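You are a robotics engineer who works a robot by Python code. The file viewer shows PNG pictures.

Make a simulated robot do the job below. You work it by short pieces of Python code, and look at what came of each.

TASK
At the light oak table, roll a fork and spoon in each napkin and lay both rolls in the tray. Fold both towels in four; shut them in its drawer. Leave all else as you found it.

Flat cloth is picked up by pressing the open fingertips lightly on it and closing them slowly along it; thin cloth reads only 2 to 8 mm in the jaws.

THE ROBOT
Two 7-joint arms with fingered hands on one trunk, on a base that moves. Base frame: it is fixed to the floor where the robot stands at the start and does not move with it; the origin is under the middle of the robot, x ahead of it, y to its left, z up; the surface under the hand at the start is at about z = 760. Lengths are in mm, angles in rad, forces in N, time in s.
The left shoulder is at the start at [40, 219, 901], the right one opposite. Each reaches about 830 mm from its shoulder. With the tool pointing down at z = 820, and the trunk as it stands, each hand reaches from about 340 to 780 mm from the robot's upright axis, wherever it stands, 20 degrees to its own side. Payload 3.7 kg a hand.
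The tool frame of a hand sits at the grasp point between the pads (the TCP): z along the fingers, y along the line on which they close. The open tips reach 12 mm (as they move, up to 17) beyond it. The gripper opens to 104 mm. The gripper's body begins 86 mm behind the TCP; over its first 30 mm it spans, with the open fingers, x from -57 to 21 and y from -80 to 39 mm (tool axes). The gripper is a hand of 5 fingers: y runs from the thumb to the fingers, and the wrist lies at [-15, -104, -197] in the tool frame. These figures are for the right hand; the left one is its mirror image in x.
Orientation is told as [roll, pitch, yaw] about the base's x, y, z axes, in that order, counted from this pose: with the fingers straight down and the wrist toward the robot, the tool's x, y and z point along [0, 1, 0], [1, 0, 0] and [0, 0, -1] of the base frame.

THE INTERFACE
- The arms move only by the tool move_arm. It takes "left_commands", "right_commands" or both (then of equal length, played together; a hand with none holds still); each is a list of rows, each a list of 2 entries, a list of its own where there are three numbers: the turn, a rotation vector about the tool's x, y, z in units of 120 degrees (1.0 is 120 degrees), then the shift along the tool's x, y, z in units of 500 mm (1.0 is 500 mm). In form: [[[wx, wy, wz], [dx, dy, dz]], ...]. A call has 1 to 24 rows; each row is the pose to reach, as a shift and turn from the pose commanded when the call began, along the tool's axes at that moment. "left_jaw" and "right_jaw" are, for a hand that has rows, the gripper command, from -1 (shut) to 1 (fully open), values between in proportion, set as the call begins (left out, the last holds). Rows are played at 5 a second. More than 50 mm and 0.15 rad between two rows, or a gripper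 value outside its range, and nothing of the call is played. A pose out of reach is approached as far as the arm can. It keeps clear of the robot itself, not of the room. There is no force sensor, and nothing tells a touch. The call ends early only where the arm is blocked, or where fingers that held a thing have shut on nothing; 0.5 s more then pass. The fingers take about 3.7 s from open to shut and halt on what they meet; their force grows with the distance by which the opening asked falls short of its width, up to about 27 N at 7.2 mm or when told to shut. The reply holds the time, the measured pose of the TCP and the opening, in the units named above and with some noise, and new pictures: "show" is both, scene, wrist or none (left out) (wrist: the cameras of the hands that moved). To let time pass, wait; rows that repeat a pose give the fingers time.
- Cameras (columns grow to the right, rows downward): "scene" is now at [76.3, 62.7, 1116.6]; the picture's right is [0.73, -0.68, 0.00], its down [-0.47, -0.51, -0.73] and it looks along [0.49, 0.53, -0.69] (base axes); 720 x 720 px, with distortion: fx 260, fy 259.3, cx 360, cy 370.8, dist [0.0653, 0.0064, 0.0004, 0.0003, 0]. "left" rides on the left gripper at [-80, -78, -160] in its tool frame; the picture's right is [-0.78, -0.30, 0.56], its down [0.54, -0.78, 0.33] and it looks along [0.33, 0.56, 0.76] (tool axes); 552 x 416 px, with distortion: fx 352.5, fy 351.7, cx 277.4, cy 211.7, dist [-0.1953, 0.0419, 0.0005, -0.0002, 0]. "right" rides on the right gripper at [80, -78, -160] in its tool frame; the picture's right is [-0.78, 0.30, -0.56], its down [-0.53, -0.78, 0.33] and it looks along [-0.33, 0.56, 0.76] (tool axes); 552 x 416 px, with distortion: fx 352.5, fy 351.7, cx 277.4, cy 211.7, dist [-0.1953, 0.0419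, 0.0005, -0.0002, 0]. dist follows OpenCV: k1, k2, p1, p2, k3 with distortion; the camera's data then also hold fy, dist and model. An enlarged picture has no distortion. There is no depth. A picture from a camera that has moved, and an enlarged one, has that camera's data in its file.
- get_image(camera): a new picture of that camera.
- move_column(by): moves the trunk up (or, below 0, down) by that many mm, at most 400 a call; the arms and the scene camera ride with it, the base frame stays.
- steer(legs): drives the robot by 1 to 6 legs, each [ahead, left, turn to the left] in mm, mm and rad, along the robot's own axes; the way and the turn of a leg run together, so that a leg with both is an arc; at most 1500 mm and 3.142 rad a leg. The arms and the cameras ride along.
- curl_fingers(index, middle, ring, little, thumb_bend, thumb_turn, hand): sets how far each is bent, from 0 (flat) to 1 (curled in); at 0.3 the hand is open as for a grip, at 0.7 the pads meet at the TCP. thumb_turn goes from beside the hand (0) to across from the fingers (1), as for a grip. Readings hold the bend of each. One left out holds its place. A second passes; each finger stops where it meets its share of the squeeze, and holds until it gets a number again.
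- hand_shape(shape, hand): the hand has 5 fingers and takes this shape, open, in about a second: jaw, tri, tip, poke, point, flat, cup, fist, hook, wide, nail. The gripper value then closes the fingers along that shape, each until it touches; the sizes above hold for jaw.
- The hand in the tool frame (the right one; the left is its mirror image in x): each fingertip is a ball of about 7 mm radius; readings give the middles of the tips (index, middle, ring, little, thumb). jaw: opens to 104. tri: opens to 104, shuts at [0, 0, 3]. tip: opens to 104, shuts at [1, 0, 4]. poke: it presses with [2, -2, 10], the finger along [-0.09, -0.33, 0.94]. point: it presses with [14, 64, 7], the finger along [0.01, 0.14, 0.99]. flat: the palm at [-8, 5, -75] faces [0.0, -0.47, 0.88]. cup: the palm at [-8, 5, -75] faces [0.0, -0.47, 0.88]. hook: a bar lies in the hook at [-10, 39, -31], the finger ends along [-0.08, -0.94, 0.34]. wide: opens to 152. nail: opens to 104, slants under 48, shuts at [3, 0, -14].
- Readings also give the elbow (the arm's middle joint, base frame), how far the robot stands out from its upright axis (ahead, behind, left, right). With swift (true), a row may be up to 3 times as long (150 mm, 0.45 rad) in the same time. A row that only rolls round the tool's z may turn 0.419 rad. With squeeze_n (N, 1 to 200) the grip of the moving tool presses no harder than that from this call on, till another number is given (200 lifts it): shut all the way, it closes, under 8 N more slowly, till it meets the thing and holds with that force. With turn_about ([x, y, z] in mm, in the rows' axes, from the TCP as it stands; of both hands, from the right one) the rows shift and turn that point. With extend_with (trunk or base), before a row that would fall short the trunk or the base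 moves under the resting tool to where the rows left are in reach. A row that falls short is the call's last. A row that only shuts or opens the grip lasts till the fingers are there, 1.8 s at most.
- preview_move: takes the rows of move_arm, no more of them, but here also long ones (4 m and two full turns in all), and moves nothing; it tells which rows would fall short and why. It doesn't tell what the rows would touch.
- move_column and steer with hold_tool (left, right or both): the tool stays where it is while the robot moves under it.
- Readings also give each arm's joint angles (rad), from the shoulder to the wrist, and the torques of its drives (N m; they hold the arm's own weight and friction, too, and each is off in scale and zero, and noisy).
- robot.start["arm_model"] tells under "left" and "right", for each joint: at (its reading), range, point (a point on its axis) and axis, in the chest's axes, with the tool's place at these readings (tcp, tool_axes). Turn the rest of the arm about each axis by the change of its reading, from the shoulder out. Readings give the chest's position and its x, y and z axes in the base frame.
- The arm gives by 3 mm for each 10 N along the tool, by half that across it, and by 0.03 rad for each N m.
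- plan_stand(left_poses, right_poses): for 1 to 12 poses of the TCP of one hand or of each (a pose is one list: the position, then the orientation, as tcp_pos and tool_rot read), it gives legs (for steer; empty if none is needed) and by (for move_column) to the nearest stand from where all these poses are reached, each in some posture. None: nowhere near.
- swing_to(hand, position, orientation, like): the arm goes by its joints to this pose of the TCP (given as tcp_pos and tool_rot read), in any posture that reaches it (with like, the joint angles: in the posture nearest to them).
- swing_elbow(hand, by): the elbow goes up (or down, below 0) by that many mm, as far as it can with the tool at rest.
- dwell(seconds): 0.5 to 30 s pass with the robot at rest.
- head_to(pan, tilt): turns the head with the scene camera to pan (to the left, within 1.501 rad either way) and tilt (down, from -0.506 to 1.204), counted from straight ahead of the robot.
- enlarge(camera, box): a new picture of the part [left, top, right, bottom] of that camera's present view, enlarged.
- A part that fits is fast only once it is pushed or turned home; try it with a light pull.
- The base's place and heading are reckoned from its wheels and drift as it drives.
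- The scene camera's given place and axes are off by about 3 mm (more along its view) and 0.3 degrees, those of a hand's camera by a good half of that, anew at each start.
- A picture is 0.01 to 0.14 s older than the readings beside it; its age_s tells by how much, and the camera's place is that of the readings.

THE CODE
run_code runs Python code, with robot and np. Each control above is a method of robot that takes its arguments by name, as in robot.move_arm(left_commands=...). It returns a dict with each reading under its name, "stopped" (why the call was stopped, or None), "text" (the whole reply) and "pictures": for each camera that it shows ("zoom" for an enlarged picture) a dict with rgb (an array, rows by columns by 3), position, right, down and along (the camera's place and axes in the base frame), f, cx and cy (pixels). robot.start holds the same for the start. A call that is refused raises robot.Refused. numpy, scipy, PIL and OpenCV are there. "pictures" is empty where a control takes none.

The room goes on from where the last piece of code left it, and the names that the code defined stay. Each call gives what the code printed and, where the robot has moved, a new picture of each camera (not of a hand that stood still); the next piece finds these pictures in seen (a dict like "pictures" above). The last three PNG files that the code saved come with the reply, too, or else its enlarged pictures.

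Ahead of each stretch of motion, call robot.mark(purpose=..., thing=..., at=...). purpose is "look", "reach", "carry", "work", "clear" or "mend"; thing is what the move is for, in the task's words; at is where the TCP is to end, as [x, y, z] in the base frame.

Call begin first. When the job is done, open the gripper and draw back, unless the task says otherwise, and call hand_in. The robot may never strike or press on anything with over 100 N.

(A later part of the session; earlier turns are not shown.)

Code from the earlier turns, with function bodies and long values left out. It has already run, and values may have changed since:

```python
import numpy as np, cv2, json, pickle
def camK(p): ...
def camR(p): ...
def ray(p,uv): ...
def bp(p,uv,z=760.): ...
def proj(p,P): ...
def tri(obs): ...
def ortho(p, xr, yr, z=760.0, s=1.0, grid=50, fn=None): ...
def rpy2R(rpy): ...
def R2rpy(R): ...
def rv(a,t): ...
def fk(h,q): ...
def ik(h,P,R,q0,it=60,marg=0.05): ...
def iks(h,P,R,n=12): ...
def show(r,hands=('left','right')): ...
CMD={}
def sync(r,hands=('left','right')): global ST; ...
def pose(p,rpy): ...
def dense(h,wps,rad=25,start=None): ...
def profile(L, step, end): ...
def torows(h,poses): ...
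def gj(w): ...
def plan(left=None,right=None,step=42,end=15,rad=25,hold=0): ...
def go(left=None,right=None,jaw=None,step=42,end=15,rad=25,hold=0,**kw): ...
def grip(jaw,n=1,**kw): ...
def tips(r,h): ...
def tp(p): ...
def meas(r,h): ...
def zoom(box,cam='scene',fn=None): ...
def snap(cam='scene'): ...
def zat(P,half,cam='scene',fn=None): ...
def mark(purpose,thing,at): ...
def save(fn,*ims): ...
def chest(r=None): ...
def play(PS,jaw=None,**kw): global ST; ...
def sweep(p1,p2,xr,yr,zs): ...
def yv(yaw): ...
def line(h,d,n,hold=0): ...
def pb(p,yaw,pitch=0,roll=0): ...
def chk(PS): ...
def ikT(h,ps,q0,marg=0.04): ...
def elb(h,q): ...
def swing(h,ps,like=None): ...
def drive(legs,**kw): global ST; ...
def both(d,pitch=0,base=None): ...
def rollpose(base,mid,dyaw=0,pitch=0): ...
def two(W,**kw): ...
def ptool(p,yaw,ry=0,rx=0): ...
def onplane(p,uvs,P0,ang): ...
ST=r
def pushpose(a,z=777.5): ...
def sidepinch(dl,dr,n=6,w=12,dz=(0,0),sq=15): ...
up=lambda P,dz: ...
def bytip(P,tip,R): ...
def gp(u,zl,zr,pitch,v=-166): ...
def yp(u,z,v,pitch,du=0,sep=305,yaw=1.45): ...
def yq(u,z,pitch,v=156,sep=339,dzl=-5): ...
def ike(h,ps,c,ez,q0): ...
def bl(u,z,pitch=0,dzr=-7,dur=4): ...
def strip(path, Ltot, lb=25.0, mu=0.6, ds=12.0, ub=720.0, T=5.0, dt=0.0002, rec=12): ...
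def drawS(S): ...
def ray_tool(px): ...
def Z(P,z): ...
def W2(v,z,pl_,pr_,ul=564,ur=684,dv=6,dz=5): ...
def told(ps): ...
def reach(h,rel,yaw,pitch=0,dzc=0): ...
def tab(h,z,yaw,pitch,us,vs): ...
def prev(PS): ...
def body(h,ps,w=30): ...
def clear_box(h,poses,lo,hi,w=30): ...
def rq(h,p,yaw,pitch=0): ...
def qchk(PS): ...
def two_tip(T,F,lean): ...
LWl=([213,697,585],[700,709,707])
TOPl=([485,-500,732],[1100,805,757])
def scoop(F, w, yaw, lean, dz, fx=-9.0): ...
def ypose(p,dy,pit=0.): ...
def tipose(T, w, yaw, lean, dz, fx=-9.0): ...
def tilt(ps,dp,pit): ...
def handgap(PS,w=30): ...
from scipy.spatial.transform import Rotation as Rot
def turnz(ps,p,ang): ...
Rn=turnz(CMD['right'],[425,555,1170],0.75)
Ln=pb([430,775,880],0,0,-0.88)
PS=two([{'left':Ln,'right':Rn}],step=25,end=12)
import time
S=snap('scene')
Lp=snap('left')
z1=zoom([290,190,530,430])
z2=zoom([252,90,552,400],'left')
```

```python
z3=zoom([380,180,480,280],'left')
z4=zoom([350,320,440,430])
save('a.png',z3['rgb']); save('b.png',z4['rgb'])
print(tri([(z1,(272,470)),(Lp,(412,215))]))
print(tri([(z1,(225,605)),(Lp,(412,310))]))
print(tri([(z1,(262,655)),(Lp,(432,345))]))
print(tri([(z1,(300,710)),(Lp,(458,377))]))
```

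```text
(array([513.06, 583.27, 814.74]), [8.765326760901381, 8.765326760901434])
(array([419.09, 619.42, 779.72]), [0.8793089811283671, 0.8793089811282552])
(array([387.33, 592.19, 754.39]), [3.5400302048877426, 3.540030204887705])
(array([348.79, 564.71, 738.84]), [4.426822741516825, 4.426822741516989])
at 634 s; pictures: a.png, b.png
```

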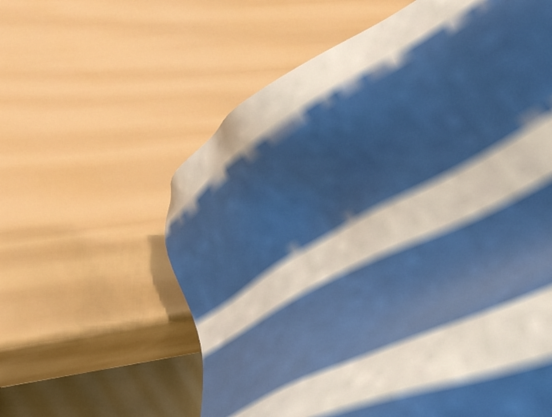

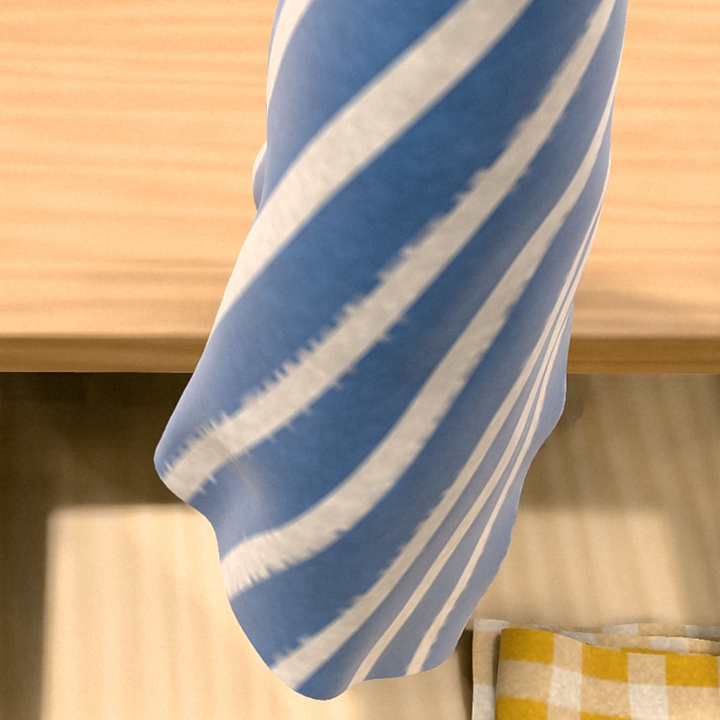

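```python
for ang in (0.0,0.4,0.7,1.0):
  for p in ([350,570,1205],[380,570,1205]):
    Rn=turnz(CMD['right'],p,ang)
    Ln=pb([470,720,870],-1.2,0.1,-0.3)
    PS=two([{'left':Ln,'right':Rn}],step=20,end=10)
    print(ang,p,len(PS['left']),qchk(PS),handgap(PS))
print(Ln[1].round(2))
for j in robot.start['arm_model']['right']['joints'] if 'joints' in robot.start['arm_model']['right'] else []:
    print(j['range'])
```

```text
0.0 [350, 570, 1205] 21 (True, '') 252
0.0 [380, 570, 1205] 21 (True, '') 252
0.4 [350, 570, 1205] 21 (True, '') 254
0.4 [380, 570, 1205] 21 (True, '') 254
0.7 [350, 570, 1205] 21 (True, '') 256
0.7 [380, 570, 1205] 21 (True, '') 256
1.0 [350, 570, 1205] 21 (True, '') 257
1.0 [380, 570, 1205] 21 (True, '') 258
[[ 0.93  0.36 -0.1 ]
 [ 0.32 -0.9  -0.29]
 [-0.2   0.24 -0.95]]
at 634 s; pictures: scene
```

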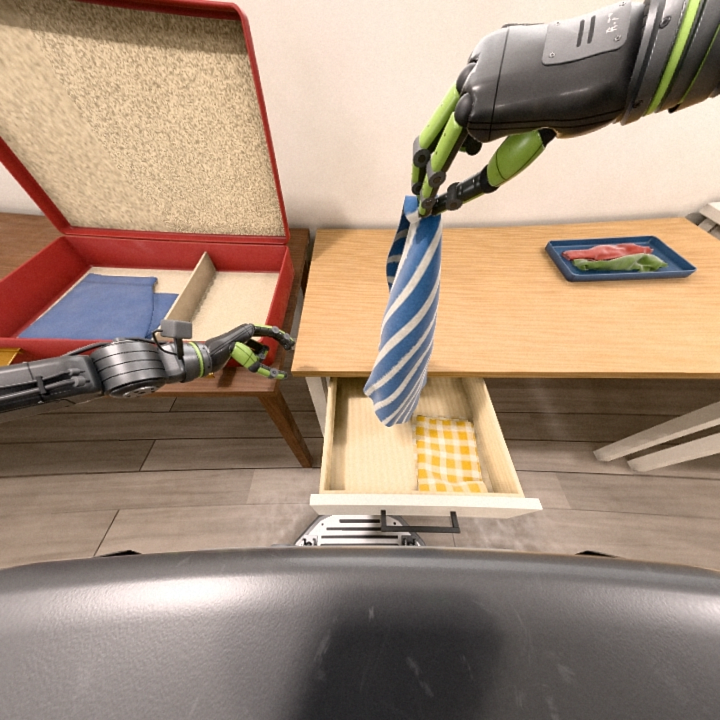

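```python
for ang in (1.2,1.4,1.6):
  for p in ([350,540,1205],[380,500,1205]):
    Rn=turnz(CMD['right'],p,ang)
    PS=plan(right=[Rn],step=20,end=10)
    print(ang,p,len(PS['right']),qchk(PS))
am=robot.start['arm_model']['right']
print({k:(v if k!='joints' else None) for k,v in am.items()} if isinstance(am,dict) else am)
```

```text
1.2 [350, 540, 1205] 20 (True, '')
1.2 [380, 500, 1205] 20 (True, '')
1.4 [350, 540, 1205] 23 (True, '')
1.4 [380, 500, 1205] 23 (False, 'right hand would fall short: row 23 (row 23: joint 5, 6 at its end (1 is at the shoulder); short by 4.0 mm and 0.07 rad; the last pose is in reach wit')
1.6 [350, 540, 1205] 26 (False, 'right hand would fall short: row 23, 24 (row 23: joint 5, 6 at its end (1 is at the shoulder); short by 3.0 mm and 0.07 rad; the last pose is in reach')
1.6 [380, 500, 1205] 26 (False, 'right hand would fall short: row 20, 21, 22, 23, 24 (row 20: joint 5, 6 at its end (1 is at the shoulder); short by 3.0 mm and 0.052 rad; no clear pos')
{'at': [1.77116, 0.26407, -1.38701, 1.72386, -1.9888, 1.68512, -1.75057], 'range': [[-1.15192, 2.96706], [-0.40143, 2.56563], [-2.56563, 2.56563], [0.03491, 2.51327], [-2.86234, 2.86234], [-2.00713, 2.00713], [-3.00197, 3.00197]], 'point': [[39.8, -152.3, 0.3], [39.8, -220.8, 0.2], [129.8, -245.7, 18.4], [344.2, -284.8, 65.7], [369.9, -195.5, 88.9], [383.5, -0.9, 128.8], [416.7, -0.6, 84.9]], 'axis': [[0.0, -1.0, -0.0019], [0.1993, 0.0019, -0.9799], [0.946, -0.2614, 0.1919], [-0.2427, -0.1782, 0.9536], [0.0683, 0.9774, 0.2], [-0.7858, 0.1762, -0.5928], [0.6029, 0.0044, -0.7978]], 'slides': [False, False, False, False, False, False, False], 'tcp': [488.1, 15.0, -68.3], 'tool_axes': [[-0.0048, 1.0, 0.0019], [1.0, 0.0048, 0.0013], [0.0013, 0.0019, -1.0]]}
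at 634 s; pictures: scene
```

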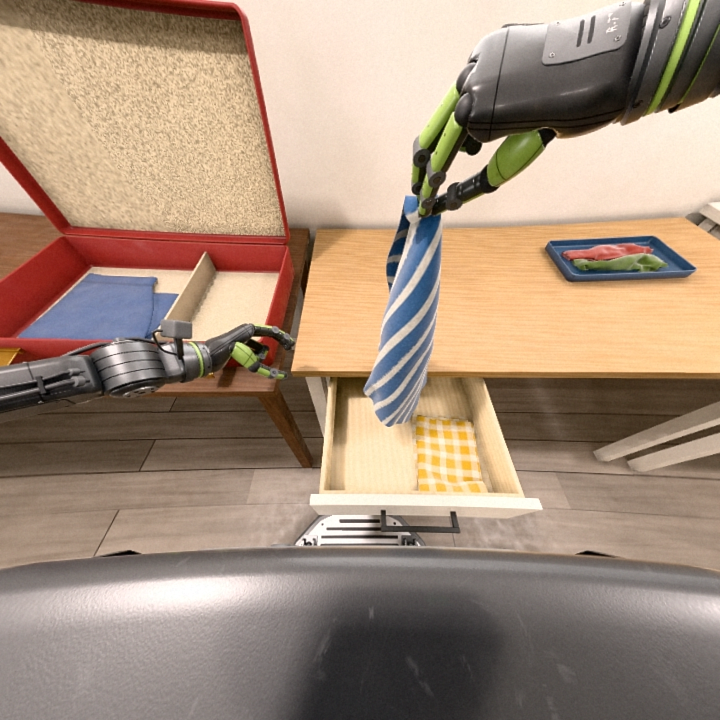

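```python
Rn=turnz(CMD['right'],[355,530,1210],1.3)
PS=plan(right=[Rn],step=24,end=10)
print(len(PS['right']),qchk(PS))
mark('mend','blue towel',[355,530,1210])
if qchk(PS)[0]:
    r=play(PS)
    print(r['stopped']); meas(r,'right')
time.sleep(2.0)
S=snap('scene'); Lp=snap('left')
save('a.png',Lp['rgb'])
z1=zoom([300,250,520,470]); save('b.png',z1['rgb'])
```

```text
18 (True, '')
right at [ 353.9   528.39 1209.4 ] err [-1.1  -1.61 -0.6 ] rpy [-0.42 -0.44  2.84] rerr [-1. -3. -1.] w 0.0 q [ 1.63  0.5  -0.83  1.36  2.76 -1.91 -1.28] elb [ 340.87  268.97 1134.  ]
None
at 640 s; pictures: scene, right, a.png, b.png
```

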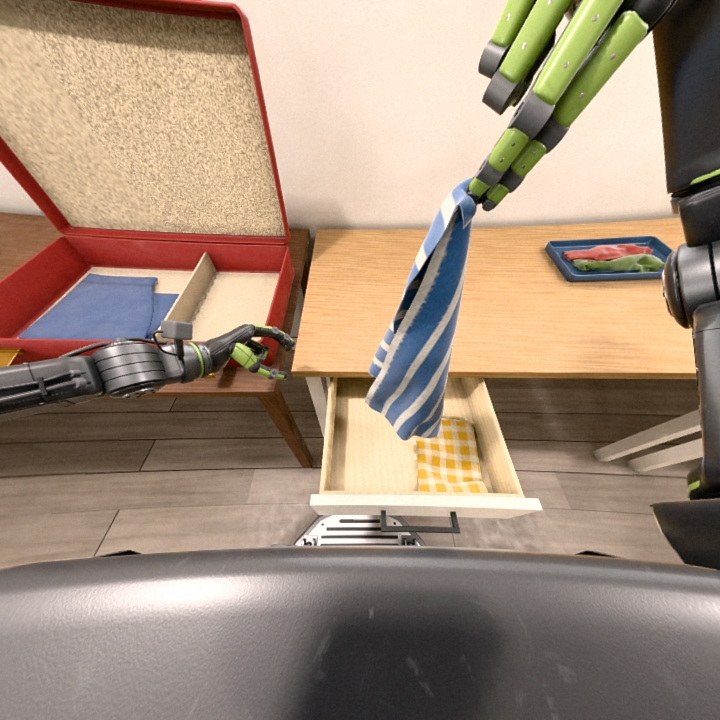

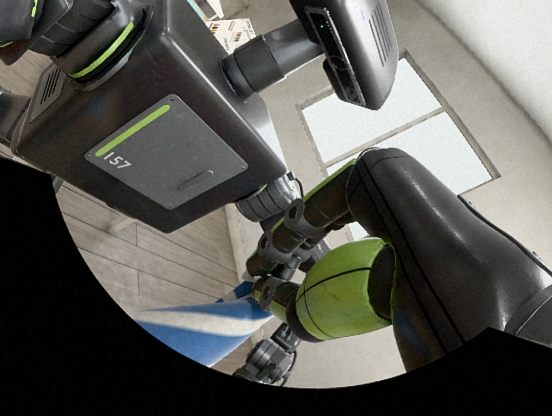

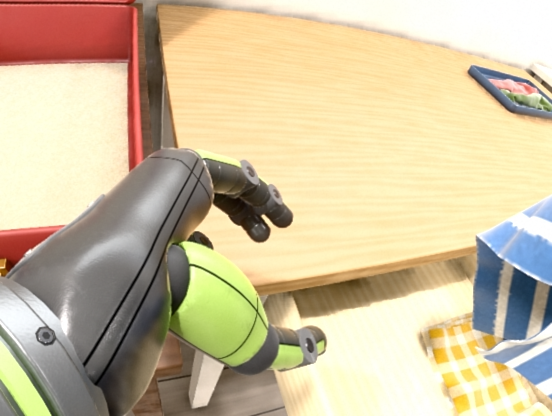

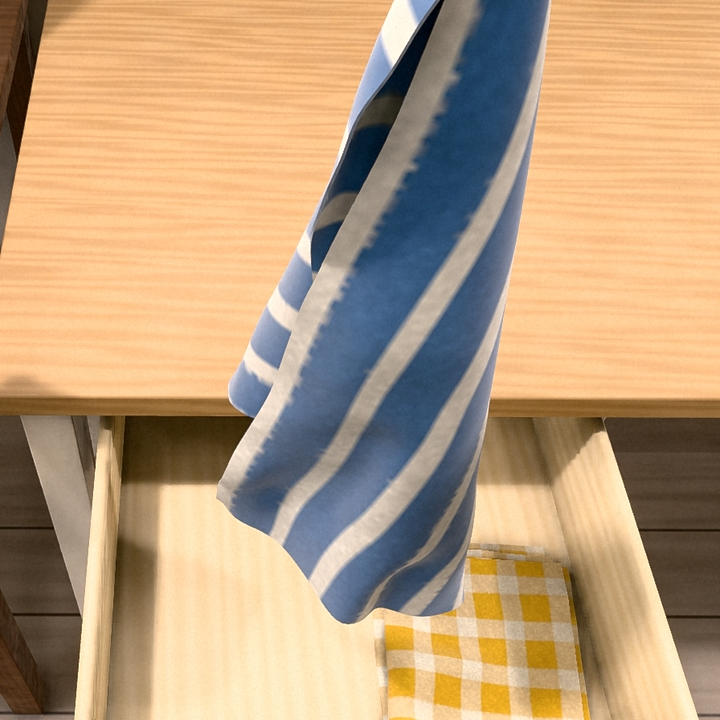

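```python
z2=zoom([420,180,552,416],'left'); save('a.png',z2['rgb'])
z3=zoom([350,320,440,410]); save('b.png',z3['rgb'])
z4=zoom([410,160,510,260]); save('c.png',z4['rgb'])
print(tri([(z1,(219,492)),(Lp,(484,355))]))
print(tri([(z1,(230,400)),(Lp,(476,236))]))
print(tri([(z1,(230,400)),(Lp,(474,330))]))
print(tri([(z1,(219,492)),(Lp,(474,330))]))
print(ST.keys())
print({k:ST[k] for k in ST if 'torq' in k})
```

```text
(array([359.4 , 620.04, 838.3 ]), [8.058844935272615, 8.058844935272713])
(array([426.86, 608.76, 869.61]), [9.871351634625139, 9.871351634625091])
(array([392.03, 621.18, 859.9 ]), [26.600858636072424, 26.600858636072385])
(array([373.17, 616.18, 830.59]), [0.9950982774089708, 0.9950982774089311])
dict_keys(['stopped', 'text', 'clock', 'left_tcp_pos', 'left_tool_rot', 'left_gripper_width', 'left_shape', 'left_bend', 'left_fingertips', 'left_joint angles', 'left_joint torques', 'left_elbow', 'right_tcp_pos', 'right_tool_rot', 'right_gripper_width', 'right_shape', 'right_bend', 'right_fingertips', 'right_joint angles', 'right_joint torques', 'right_elbow', "right joints allow a turn about the tool's z of", 'trunk travel left (down, up)', 'robot x, y, heading', 'stands out', 'chest position', 'chest axes', 'head pan, tilt', 'pictures'])
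{'left_joint torques': [5.82, 0.81, 5.0, 2.48, -0.1, 0.41, 0.02], 'right_joint torques': [14.72, 1.23, 5.21, 0.21, 0.89, 0.7, 0.01]}
at 642 s; pictures: a.png, b.png, c.png
```

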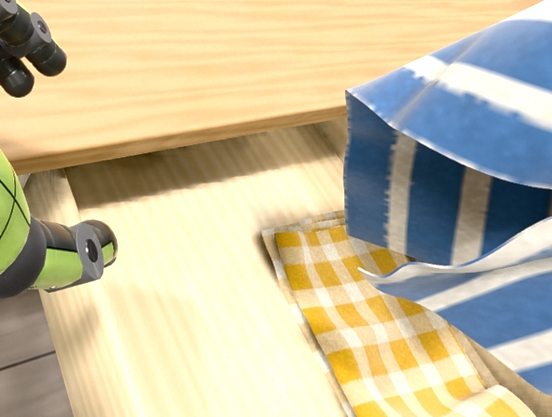

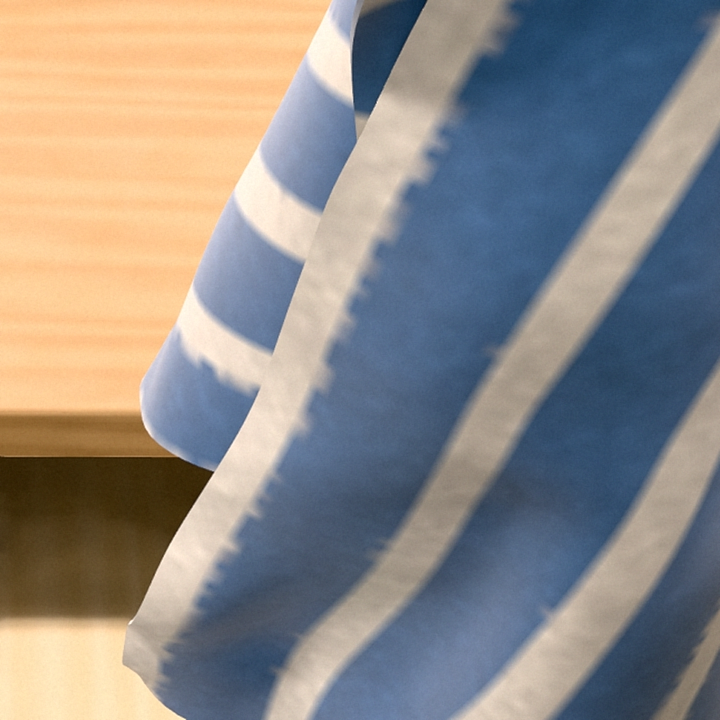

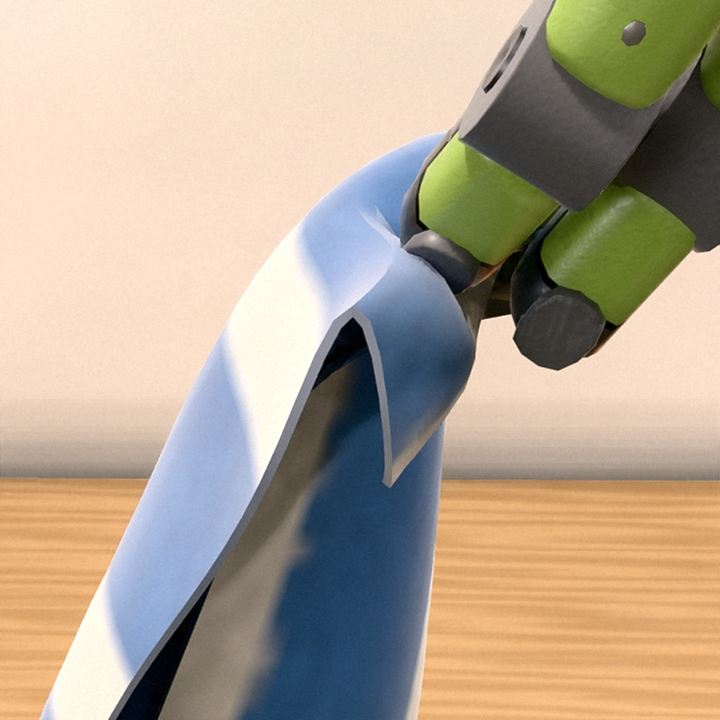

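```python
S=snap('scene'); Lp=snap('left')
zs=zoom([355,375,415,435]); zl=zoom([462,320,552,388],'left')
save('a.png',zs['rgb']); save('b.png',zl['rgb'])
print(Lp['position'])
```

```text
[ 350.77  850.17 1042.1 ]
at 642 s; pictures: a.png, b.png
```

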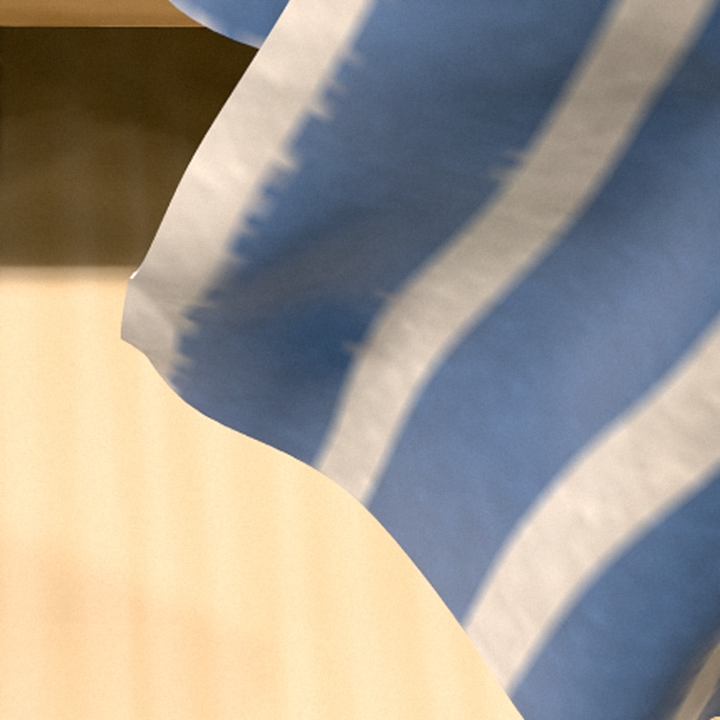

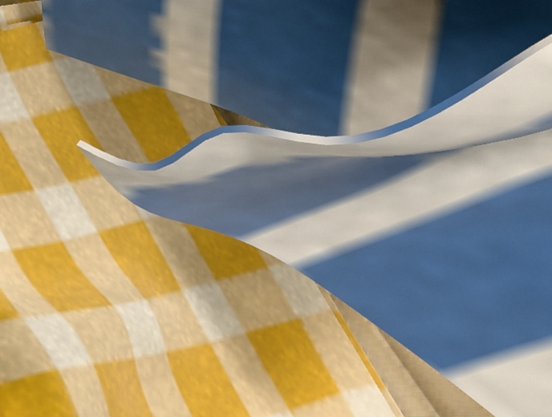

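```python
for nm,a_,b_ in [('tip',(131,276),(80,145)),('tip2',(122,337),(80,145)),('bend',(122,337),(145,170)),('s1 end',(175,385),(125,195)),('s2a',(318,468),(250,243)),('s2b',(365,507),(300,270)),('s3a',(468,628),(440,372))]:
    P,e=tri([(zs,a_),(zl,b_)]); print(nm,P.round(0),np.round(e,1))
# long edge points: intersect the scene rays with the left rays along the edge
edgeL=[(145,168),(190,145),(230,128),(330,140),(400,127),(470,88),(550,38)]
edgeS=[(131,276),(160,225),(190,160),(225,100),(262,47),(290,0)]
def dens(pts,n=12):
    o=[]
    for a_,b_ in zip(pts[:-1],pts[1:]):
        for t in np.linspace(0,1,n,endpoint=False): o.append(np.array(a_)*(1-t)+np.array(b_)*t)
    return o
for s_ in edgeS:
    best=min(((tri([(zs,s_),(zl,l_)]),l_) for l_ in dens(edgeL)),key=lambda x:x[0][1][0])
    print(s_,best[1].round(0),best[0][0].round(0),round(best[0][1][0],1))
print(tips(ST,'left'), CMD['left'][0])
```

```text
tip [367. 619. 833.] [8. 8.]
tip2 [364. 619. 828.] [3. 3.]
bend [357. 619. 839.] [3.7 3.7]
s1 end [355. 610. 824.] [4.2 4.2]
s2a [342. 586. 820.] [4.1 4.1]
s2b [335. 578. 819.] [3.9 3.9]
s3a [315. 562. 819.] [3.7 3.7]
(131, 276) [423. 114.] [348. 617. 882.] 0.1
(160, 225) [510.  63.] [350. 613. 894.] 0.0
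(190, 160) [543.  42.] [354. 610. 900.] 3.6
(225, 100) [543.  42.] [358. 606. 902.] 8.7
(262, 47) [543.  42.] [361. 602. 903.] 13.4
(290, 0) [543.  42.] [364. 599. 905.] 17.4
[[466.64 768.48 882.79]
 [466.18 780.17 867.93]
 [422.71 836.1  894.08]
 [422.22 846.96 888.9 ]
 [390.36 774.96 875.46]] [430. 775. 880.]
at 642 s; pictures: none, as the robot has not moved
```

```python
def onray(pic,uv,P):
    o=np.array(pic['position']); d=bp(pic,uv,z=0.0)-o; d/=np.linalg.norm(d)
    return o+d*np.dot(np.array(P)-o,d)
print(onray(zl,(145,170),[357,619,839]), onray(zl,(250,243),[342,586,820]), onray(zl,(330,175),[347,592,845]), onray(zl,(330,140),[350,617,865]))
def side_pose(p,yaw,roll):
    R=Rot.from_euler('z',yaw).as_matrix()@pb([0,0,0],0,0,roll)[1]
    return (np.array(p,float),R)
G=side_pose([347,592,846],-0.4,-1.35)
zdir=G[1][:,2]; print(G[1].round(2))
pre=(G[0]-zdir*62,G[1])
PS=plan(left=[pre],step=25,end=10)
print(len(PS['left']),qchk(PS),pre[0])
print(qchk(plan(left=[pre,G],step=25,end=10)))
for nm,B in [('TOPl',TOPl),('LWl',LWl)]:
    print(nm, clear_box('left',PS['left'],*B,w=44))
mark('mend','blue towel',list(pre[0]))
if qchk(PS)[0]:
    r=play(PS,jaw={'left':42}); print(r['stopped']); meas(r,'left')
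```

```text
[354.21 620.7  837.05] [338.73 587.51 818.4 ] [344.42 592.55 844.36] [349.12 616.16 866.13]
[[ 0.09  0.92 -0.38]
 [ 0.2  -0.39 -0.9 ]
 [-0.98  0.   -0.22]]
9 (True, '') [370.56 647.72 859.58]
(True, '')
TOPl {'ftip': 108, 'pip': 103, 'knuck': 74, 'curl': 86, 'ttip': 142, 'tbase': 157, 'wrist': 148, 'cam': 223}
LWl {'ftip': 143, 'pip': 146, 'knuck': 117, 'curl': 111, 'ttip': 150, 'tbase': 152, 'wrist': 191, 'cam': 253}
left at [369.45 648.79 857.9 ] err [-1.11  1.07 -1.68] rpy [-1.34 -0.   -0.4 ] rerr [ 3. -7.  0.] w 41.7 q [ 1.27  0.96 -1.98  2.    0.73  0.35  1.75] elb [ 237.54 1096.58 1037.1 ]
None
at 644 s; pictures: scene, left
```

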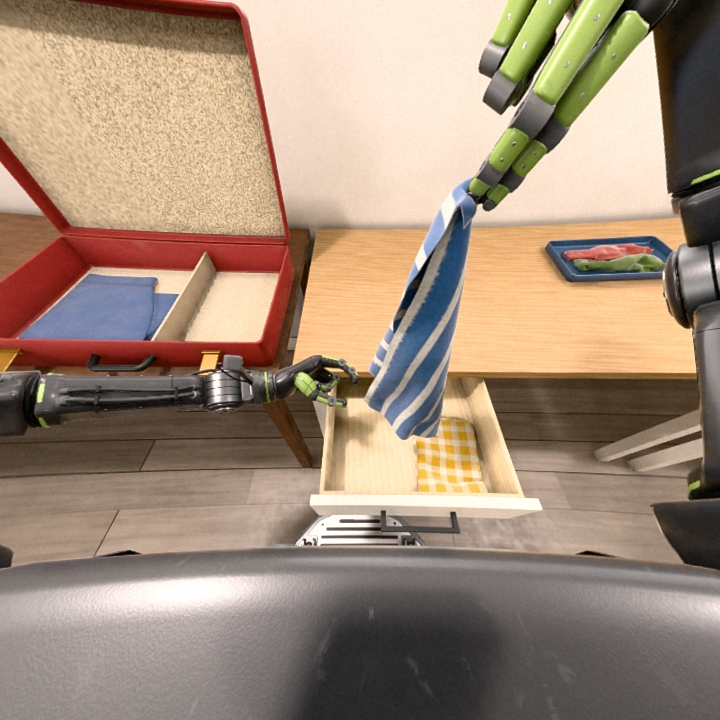

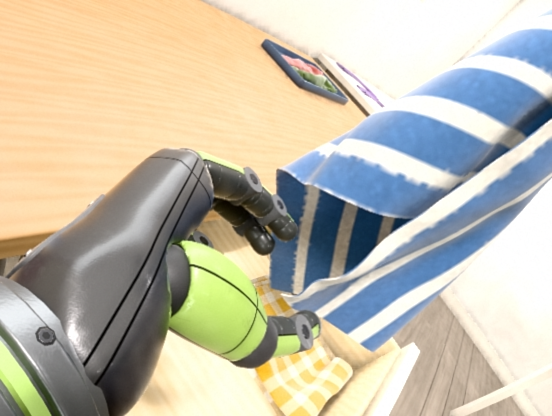

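```python
import cv2
L2=snap('left')
z2=zoom([240,150,480,360],'left')
im=np.ascontiguousarray(z2['rgb'].copy())
for t in np.linspace(0,1,5):
    c=pre[0]*(1-t)+G[0]*t
    for off,col in [([-6,28,3],(255,0,0)),([11,28,3],(255,0,255)),([0,-28,3],(0,255,0)),([0,0,3],(0,0,0))]:
        p=proj(z2,c+G[1]@np.array(off)); cv2.circle(im,(int(p[0]),int(p[1])),3,col,-1)
save('a.png',im)
z3=zoom([265,265,365,340],'left'); save('b.png',z3['rgb'])
```

```text
at 645 s; pictures: a.png, b.png
```

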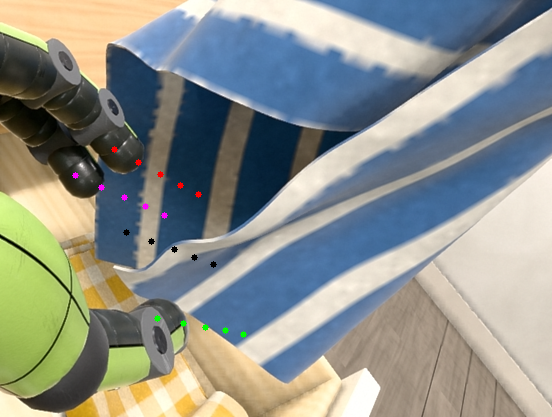

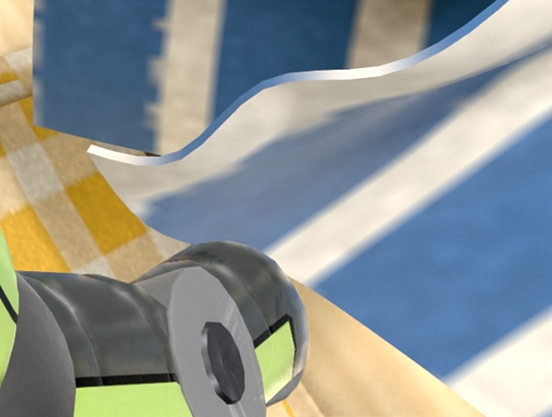

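```python
for nm,a_,b_ in [('tip',(80,145),(90,150)),('s1end',(125,195),(138,218)),('s2b',(300,270),(312,286)),('s3a',(440,372),(443,378))]:
    P,e=tri([(zl,a_),(z3,b_)]); print(nm,P.round(0),np.round(e,1), (G[1].T@(P-G[0])).round(0))
```

```text
tip [362. 635. 840.] [1.9 1.9] [ 16.  -3. -43.]
s1end [354. 617. 827.] [1.6 1.6] [ 24.  -4. -21.]
s2b [333. 574. 813.] [1.1 1.1] [28. -6. 29.]
s3a [311. 557. 811.] [0.5 0.5] [ 24. -19.  53.]
at 645 s; pictures: none, as the robot has not moved
```

```python
G2=(G[0]+G[1]@np.array([0,-3,-5]),G[1])
PS=plan(left=[G2],step=18,end=8)
mark('mend','blue towel',list(G2[0]))
if qchk(PS)[0]:
    r=play(PS,jaw={'left':34}); print(r['stopped']); meas(r,'left')
    r=grip({'left':0},squeeze_n=18); print(r['stopped']); meas(r,'left')
z2=zoom([220,170,420,340],'left')
```

```text
left at [344.92 599.43 845.9 ] err [-1.22  1.77 -1.2 ] rpy [-1.35 -0.01 -0.4 ] rerr [ 1. -6.  0.] w 32.8 q [ 1.    0.88 -1.73  2.04  0.84  0.16  1.53] elb [ 233.7  1077.93  983.1 ]
None
left at [344.95 599.63 846.1 ] err [-1.19  1.97 -1.  ] rpy [-1.35 -0.01 -0.4 ] rerr [ 1. -6.  0.] w 0.0 q [ 1.    0.88 -1.73  2.04  0.84  0.16  1.53] elb [ 233.7  1077.93  983.1 ]
None
at 648 s; pictures: scene, left, 1502_zoom.png
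```

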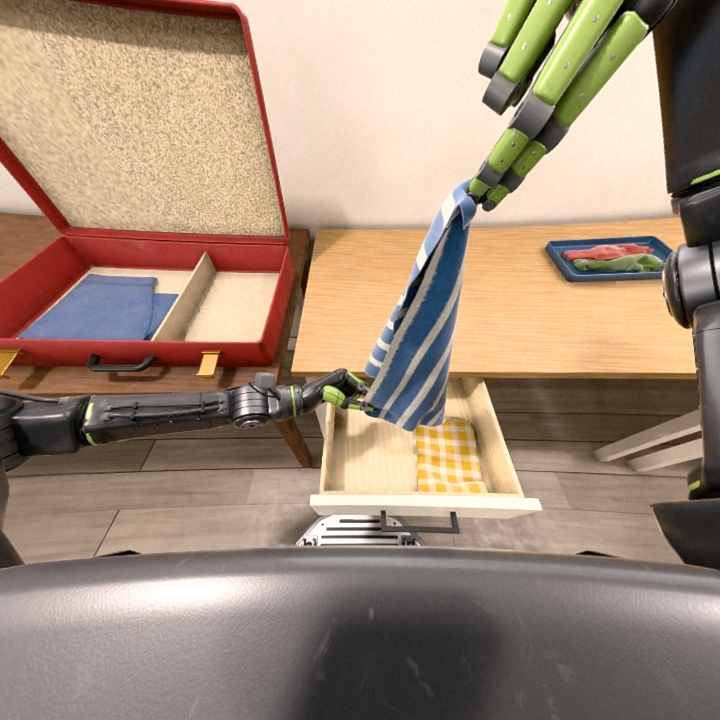

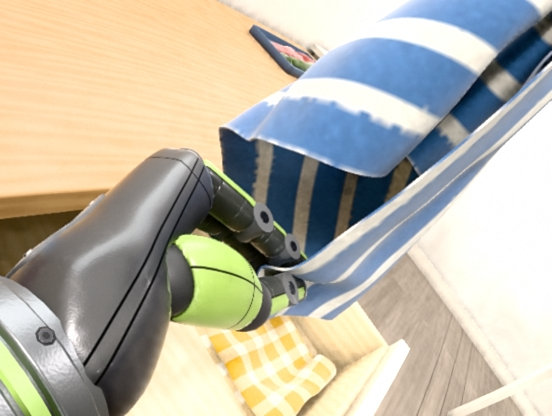

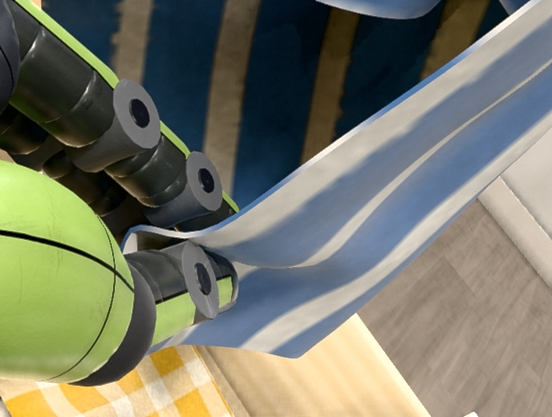

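```python
def yp(p,yaw,pitch,roll):
    # roll about the hand's own forward axis, then pitch, then yaw
    R=Rot.from_euler('z',yaw).as_matrix()@pb([0,0,0],0,pitch,0)[1]@pb([0,0,0],0,0,0)[1].T@pb([0,0,0],0,0,roll)[1]
    return (np.array(p,float),R)
W=[{'left':yp([365,670,880],-0.35,-0.05,-1.15),'right':turnz(CMD['right'],[370,485,1195],-0.7)},
   {'left':yp([395,735,965],-0.28,-0.12,-0.85),'right':yp([400,425,1160],1.25,-0.45,0.25)},
   {'left':yp([420,760,1085],-0.2,-0.2,-0.55),'right':yp([420,390,1085],0.35,-0.2,0.65)}]
PS=two(W,step=26,end=10,rad=40)
print(len(PS['left']),qchk(PS),handgap(PS))
print([int(np.linalg.norm(a[0]-b[0])) for a,b in zip(PS['left'],PS['right'])])
print(W[0]['right'][1].round(2)); print(W[1]['right'][1].round(2)); print(W[2]['right'][1].round(2))
```

```text
30 (False, 'left hand would fall short: row 14, 15, 16, 17, 18, 19, 20, 21, 22, 23, 24 (row 14: joint 3 at its end (1 is at the shoulder); short by 11.0 mm and 0.') 297
[367, 364, 363, 361, 360, 360, 359, 358, 357, 356, 355, 354, 353, 354, 355, 356, 357, 358, 358, 356, 355, 353, 353, 353, 354, 357, 360, 364, 367, 370]
[[-0.86 -0.49  0.12]
 [-0.35  0.76  0.55]
 [-0.36  0.43 -0.83]]
[[-0.95  0.28 -0.1 ]
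 [ 0.2   0.85  0.48]
 [ 0.22  0.43 -0.87]]
[[-0.39  0.92 -0.06]
 [ 0.71  0.34  0.62]
 [ 0.59  0.2  -0.78]]
at 651 s; pictures: scene
```

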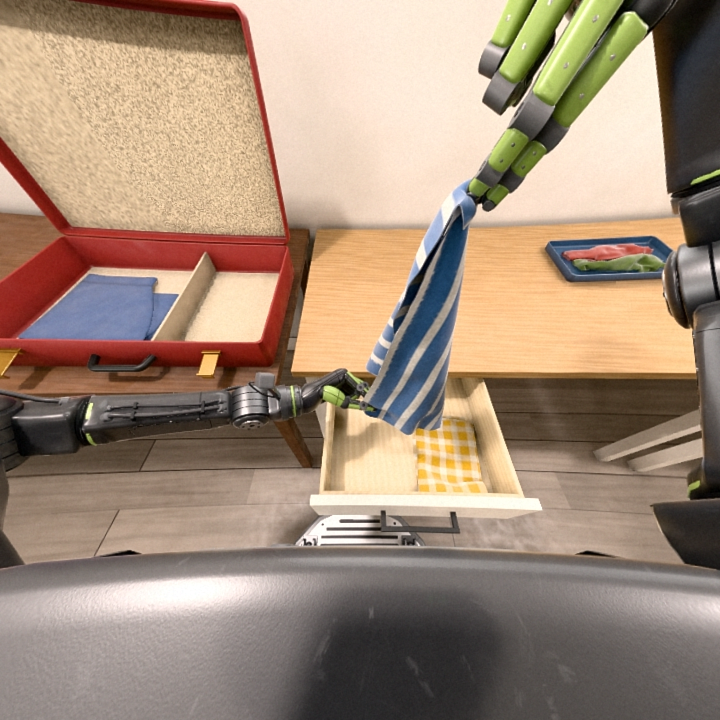

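```python
def mk(u1,u2,u3,l3,l2):
    return [{'left':yp([u1,665,880],-0.4,-0.05,-1.2),'right':turnz(CMD['right'],[380,485,1195],-0.7)},
   {'left':yp([u2,725,965],*l2),'right':yp([420,420,1160],1.25,-0.45,0.25)},
   {'left':yp([u3,755,1085],*l3),'right':yp([u3,385,1085],0.35,-0.2,0.65)}]
for args in [(385,430,450,(-0.35,-0.1,-0.7),(-0.4,-0.1,-0.95)),(385,430,450,(-0.45,-0.1,-0.5),(-0.45,-0.05,-0.85)),(385,440,460,(-0.5,0,-0.5),(-0.5,0,-0.85))]:
    W=mk(*args); PS=two(W,step=28,end=10,rad=40)
    print(args,len(PS['left']),qchk(PS))
```

```text
(385, 430, 450, (-0.35, -0.1, -0.7), (-0.4, -0.1, -0.95)) 28 (False, 'left hand would fall short: row 20, 21, 22, 23, 24 (row 20: joint 3, 7 at its end (1 is at the shoulder); short by 5.0 mm and 0.017 rad; another postu')
(385, 430, 450, (-0.45, -0.1, -0.5), (-0.45, -0.05, -0.85)) 28 (False, 'left hand would fall short: row 19, 20, 21, 22, 23, 24 (row 19: joint 3, 7 at its end (1 is at the shoulder); short by 13.0 mm and 0.035 rad; another ')
(385, 440, 460, (-0.5, 0, -0.5), (-0.5, 0, -0.85)) 28 (False, 'left hand would fall short: row 21, 22, 23, 24 (row 21: joint 3, 7 at its end (1 is at the shoulder); short by 13.0 mm and 0.035 rad; another posture ')
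at 651 s; pictures: scene
```

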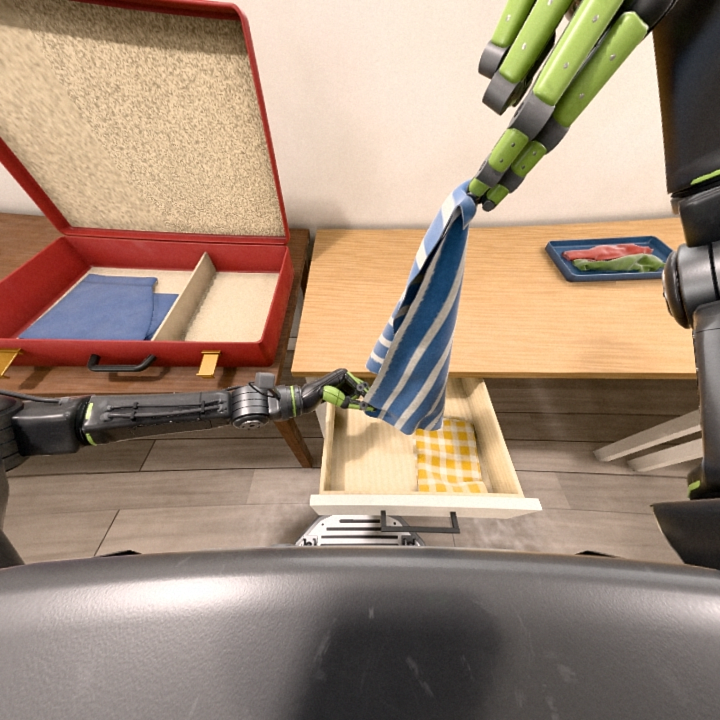

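```python
for l3 in [(-0.2,-0.4,-0.6),(0,-0.5,-0.4),(-0.3,-0.5,-0.6),(-0.3,-0.3,-0.9),(-0.5,-0.6,-0.3),(0,-0.3,-0.9)]:
    l2=tuple((np.array(l3)+np.array([-0.4,-0.05,-1.2]))/2)
    W=[{'left':yp([385,660,880],-0.4,-0.05,-1.2),'right':turnz(CMD['right'],[380,480,1195],-0.7)},
   {'left':yp([430,715,965],*l2),'right':yp([420,410,1160],1.25,-0.45,0.25)},
   {'left':yp([450,745,1075],*l3),'right':yp([450,375,1075],0.35,-0.2,0.65)}]
    PS=two(W,step=34,end=12,rad=40)
    print(l3,len(PS['left']),qchk(PS))
```

```text
(-0.2, -0.4, -0.6) 24 (True, '')
(0, -0.5, -0.4) 24 (True, '')
(-0.3, -0.5, -0.6) 24 (True, '')
(-0.3, -0.3, -0.9) 24 (True, '')
(-0.5, -0.6, -0.3) 24 (True, '')
(0, -0.3, -0.9) 24 (True, '')
at 651 s; pictures: scene
```

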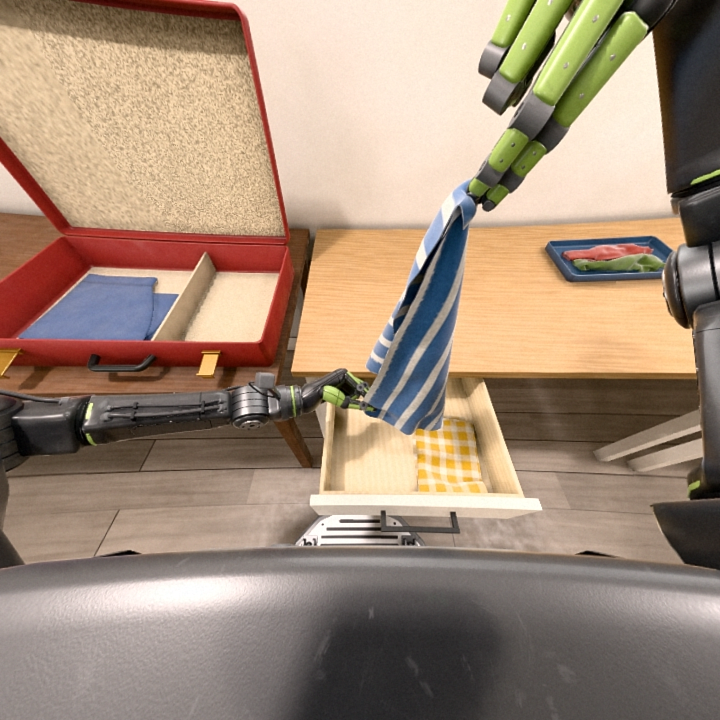

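```python
l3=(-0.15,-0.4,-0.65); l2=tuple((np.array(l3)+np.array([-0.4,-0.05,-1.2]))/2)
done=False
for u1,u2,u3 in [(370,405,430),(378,418,440),(385,430,450)]:
    W=[{'left':yp([u1,660,880],-0.4,-0.05,-1.2),'right':turnz(CMD['right'],[u1,480,1195],-0.7)},
       {'left':yp([u2,718,965],*l2),'right':yp([u2,410,1160],1.25,-0.45,0.25)},
       {'left':yp([u3,745,1080],*l3),'right':yp([u3,375,1080],0.35,-0.2,0.65)}]
    PS=two(W,step=34,end=12,rad=40)
    ok,msg=qchk(PS); print(u1,len(PS['left']),ok,msg,max(int(np.linalg.norm(a[0]-b[0])) for a,b in zip(PS['left'],PS['right'])))
    if ok:
        mark('mend','blue towel',[u3,745,1080])
        r=play(PS); print(r['stopped']); meas(r,'left'); meas(r,'right'); break
```

```text
370 24 True  370
left at [ 427.36  744.45 1078.  ] err [-2.64 -0.55 -2.  ] rpy [-0.65 -0.4  -0.15] rerr [-1.  2. -2.] w 0.0 q [ 2.37  1.28 -2.13  2.41  1.1  -0.5   1.48] elb [ 135.11 1144.34 1172.1 ]
right at [ 428.29  374.09 1079.9 ] err [-1.71 -0.91 -0.1 ] rpy [ 0.66 -0.2   0.35] rerr [6. 0. 0.] w 0.0 q [ 1.44  1.51 -1.08  1.98  2.19 -0.96  0.23] elb [  96.73   91.6  1105.9 ]
None
at 656 s; pictures: scene, right, left
```

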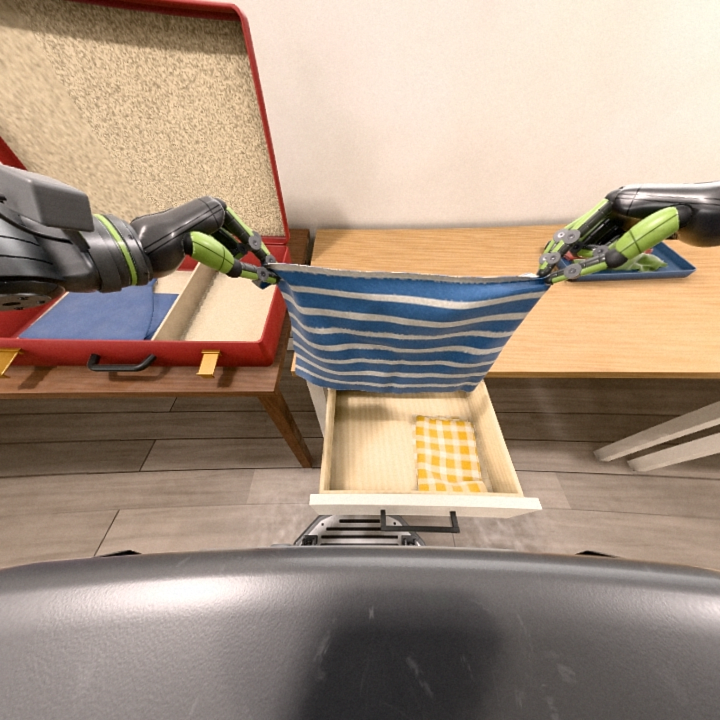

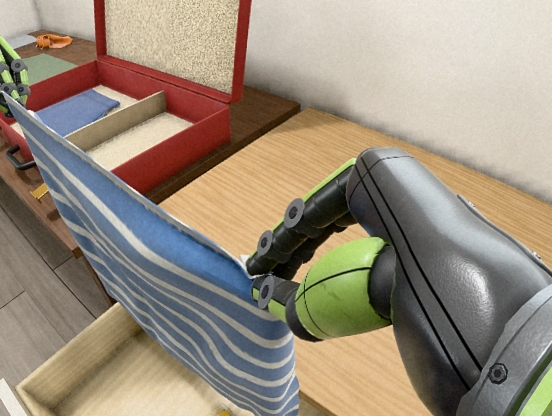

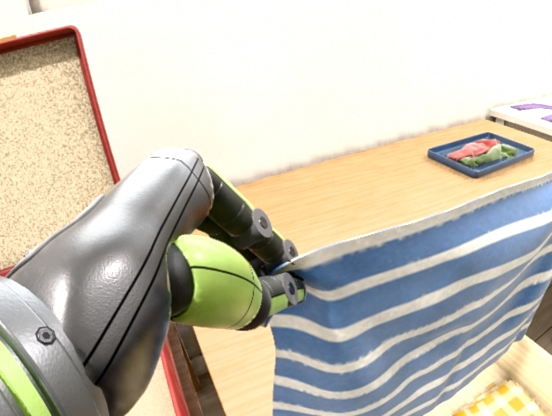

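```python
time.sleep(1.5)
S=snap('scene'); Lp=snap('left'); Rp=snap('right')
z1=zoom([260,180,580,440]); save('a.png',z1['rgb'])
z2=zoom([200,220,400,416],'right'); save('b.png',z2['rgb'])
z3=zoom([400,230,552,416],'left'); save('c.png',z3['rgb'])
```

```text
at 658 s; pictures: a.png, b.png, c.png
```

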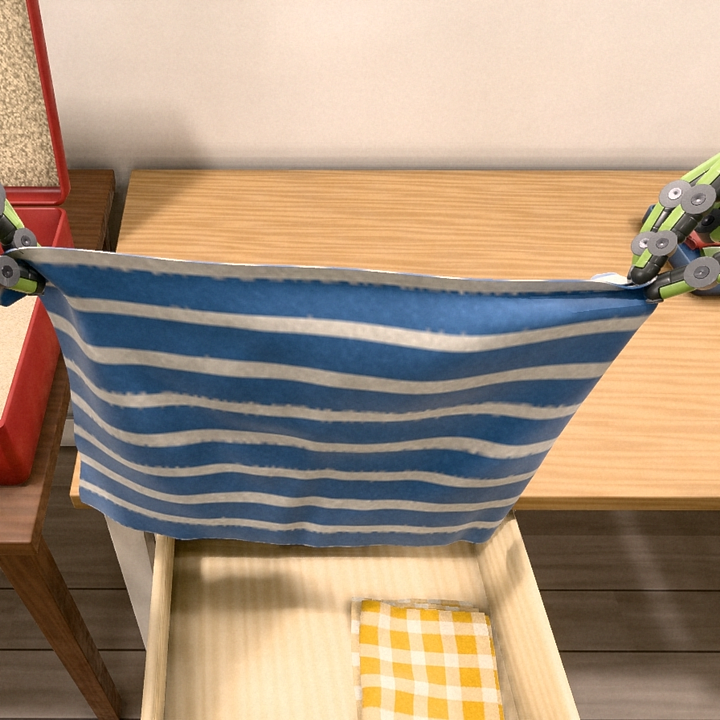

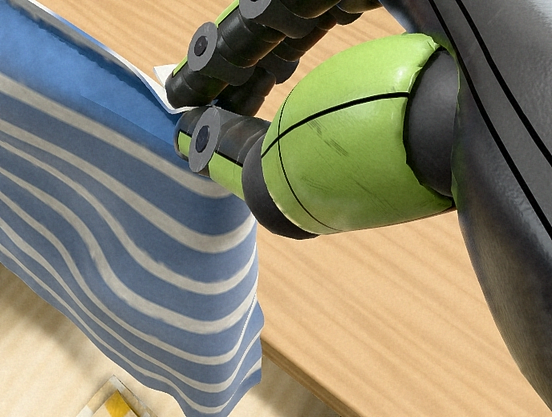

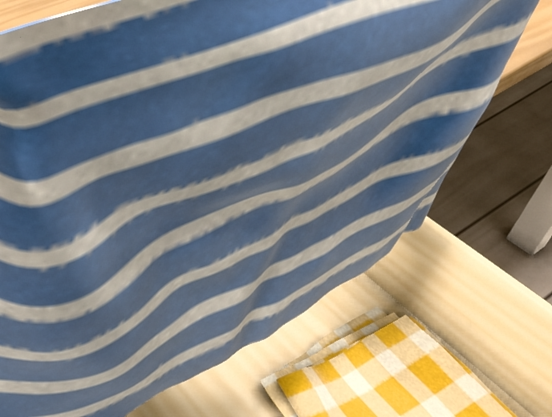

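```python
hemS=[(80,497),(100,512),(130,527),(160,536),(200,541),(250,544),(300,545),(350,546),(400,546),(450,542),(485,541),(500,525),(512,510)]
hemL=[(130,415),(180,383),(240,347),(300,310),(365,270),(400,235),(422,228)]
for l_ in hemL:
    best=min(((tri([(z1,s_),(z3,l_)]),s_) for s_ in dens(hemS,8)),key=lambda x:x[0][1][0])
    print('L',l_,best[1].round(0),best[0][0].round(0),round(best[0][1][0],1))
hemR=[(5,268),(60,315),(110,362),(165,390),(190,415),(225,413),(260,382),(262,345),(262,318)]
for l_ in hemR:
    best=min(((tri([(z1,s_),(z2,l_)]),s_) for s_ in dens(hemS,8)),key=lambda x:x[0][1][0])
    print('R',l_,best[1].round(0),best[0][0].round(0),round(best[0][1][0],1), bp(z2,l_,z=785).round(0))
print([bp(z1,p,z=785).round(0) for p in hemS])
```

```text
L (130, 415) [195. 540.] [405. 661. 812.] 0.4
L (180, 383) [238. 543.] [408. 621. 802.] 0.7
L (240, 347) [281. 545.] [404. 579. 807.] 0.2
L (300, 310) [331. 546.] [402. 532. 810.] 0.5
L (365, 270) [394. 546.] [402. 473. 808.] 0.3
L (400, 235) [438. 543.] [407. 430. 807.] 0.4
L (422, 228) [450. 542.] [401. 423. 818.] 0.0
R (5, 268) [325. 546.] [414. 534. 788.] 0.5 [414. 535. 785.]
R (60, 315) [375. 546.] [417. 484. 784.] 0.3 [416. 483. 785.]
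R (110, 362) [425. 544.] [415. 437. 791.] 0.2 [416. 439. 785.]
R (165, 390) [450. 542.] [427. 405. 774.] 0.4 [425. 402. 785.]
R (190, 415) [500. 525.] [416. 375. 824.] 0.0 [424. 382. 785.]
R (225, 413) [504. 519.] [431. 363. 812.] 0.2 [437. 367. 785.]
R (260, 382) [431. 544.] [501. 376. 649.] 0.1 [463. 360. 785.]
R (262, 345) [388. 546.] [554. 404. 555.] 0.9 [481. 371. 785.]
R (262, 318) [350. 546.] [609. 435. 459.] 0.8 [494. 380. 785.]
[array([474., 785., 785.]), array([456., 761., 785.]), array([437., 729., 785.]), array([427., 698., 785.]), array([421., 657., 785.]), array([418., 608., 785.]), array([417., 558., 785.]), array([416., 509., 785.]), array([416., 460., 785.]), array([421., 409., 785.]), array([422., 374., 785.]), array([441., 355., 785.]), array([460., 338., 785.])]
at 658 s; pictures: none, as the robot has not moved
```

```python
for o in [(-0.3,0.0,0.6),(-0.5,0.1,0.6),(-0.7,0.2,0.7),(-0.9,0.3,0.8),(-0.6,0.3,0.4),(-0.9,0.3,0.5),(-0.5,0.0,1.0),(-0.8,0.1,1.0)]:
    Rn=yp([415,335,1040],*o); Ln=yp([415,712,1022],-0.05,-0.35,-0.6)
    PS=two([{'left':Ln,'right':Rn}],step=20,end=10)
    w=Rn[0]+Rn[1]@np.array([-15,-104,-197])
    print(o,len(PS['left']),qchk(PS),'x',Rn[1][:,0].round(2),'z',Rn[1][:,2].round(2),'wr',int(np.linalg.norm(w-[57,405,1101])))
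```

```text
(-0.3, 0.0, 0.6) 12 (False, 'left hand would fall short: row 9, 10, 11, 12 (row 9: joint 4 at its end (1 is at the shoulder); short by 7.0 mm and 0.017 rad; the last pose is in re') x [0.24 0.79 0.56] z [ 0.17  0.54 -0.83] wr 287
(-0.5, 0.1, 0.6) 15 (False, 'left hand would fall short: row 11, 12, 13, 14, 15 (row 11: joint 4 at its end (1 is at the shoulder); short by 6.0 mm and 0.017 rad; the last pose is') x [0.45 0.7  0.56] z [ 0.2   0.54 -0.82] wr 279
(-0.7, 0.2, 0.7) 18 (False, 'left hand would fall short: row 13, 14, 15, 16, 17, 18 (row 13: joint 4 at its end (1 is at the shoulder); short by 5.0 mm and 0.017 rad; the last pos') x [0.59 0.5  0.63] z [ 0.3   0.59 -0.75] wr 266
(-0.9, 0.3, 0.8) 22 (False, 'left hand would fall short: row 16, 17, 18, 19, 20, 21, 22 (row 16: joint 4 at its end (1 is at the shoulder); short by 4.0 mm and 0.017 rad; the last') x [0.68 0.27 0.69] z [ 0.43  0.61 -0.67] wr 248
(-0.6, 0.3, 0.4) 18 (False, 'left hand would fall short: row 13, 14, 15, 16, 17, 18 (row 13: joint 4 at its end (1 is at the shoulder); short by 5.0 mm and 0.017 rad; the last pos') x [0.62 0.7  0.37] z [-0.    0.48 -0.88] wr 323
(-0.9, 0.3, 0.5) 22 (False, 'left hand would fall short: row 16, 17, 18, 19, 20, 21, 22 (row 16: joint 4 at its end (1 is at the shoulder); short by 4.0 mm and 0.017 rad; the last') x [0.78 0.43 0.46] z [ 0.21  0.5  -0.84] wr 290
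(-0.5, 0.0, 1.0) 15 (False, 'left hand would fall short: row 11, 12, 13, 14, 15 (row 11: joint 4 at its end (1 is at the shoulder); short by 6.0 mm and 0.017 rad; the last pose is') x [0.26 0.47 0.84] z [ 0.4   0.74 -0.54] wr 254
(-0.8, 0.1, 1.0) 20 (False, 'left hand would fall short: row 14, 15, 16, 17, 18, 19, 20 (row 14: joint 4 at its end (1 is at the shoulder); short by 4.0 mm and 0.0 rad; the last p') x [0.45 0.32 0.84] z [ 0.57  0.62 -0.54] wr 212
at 658 s; pictures: scene
```

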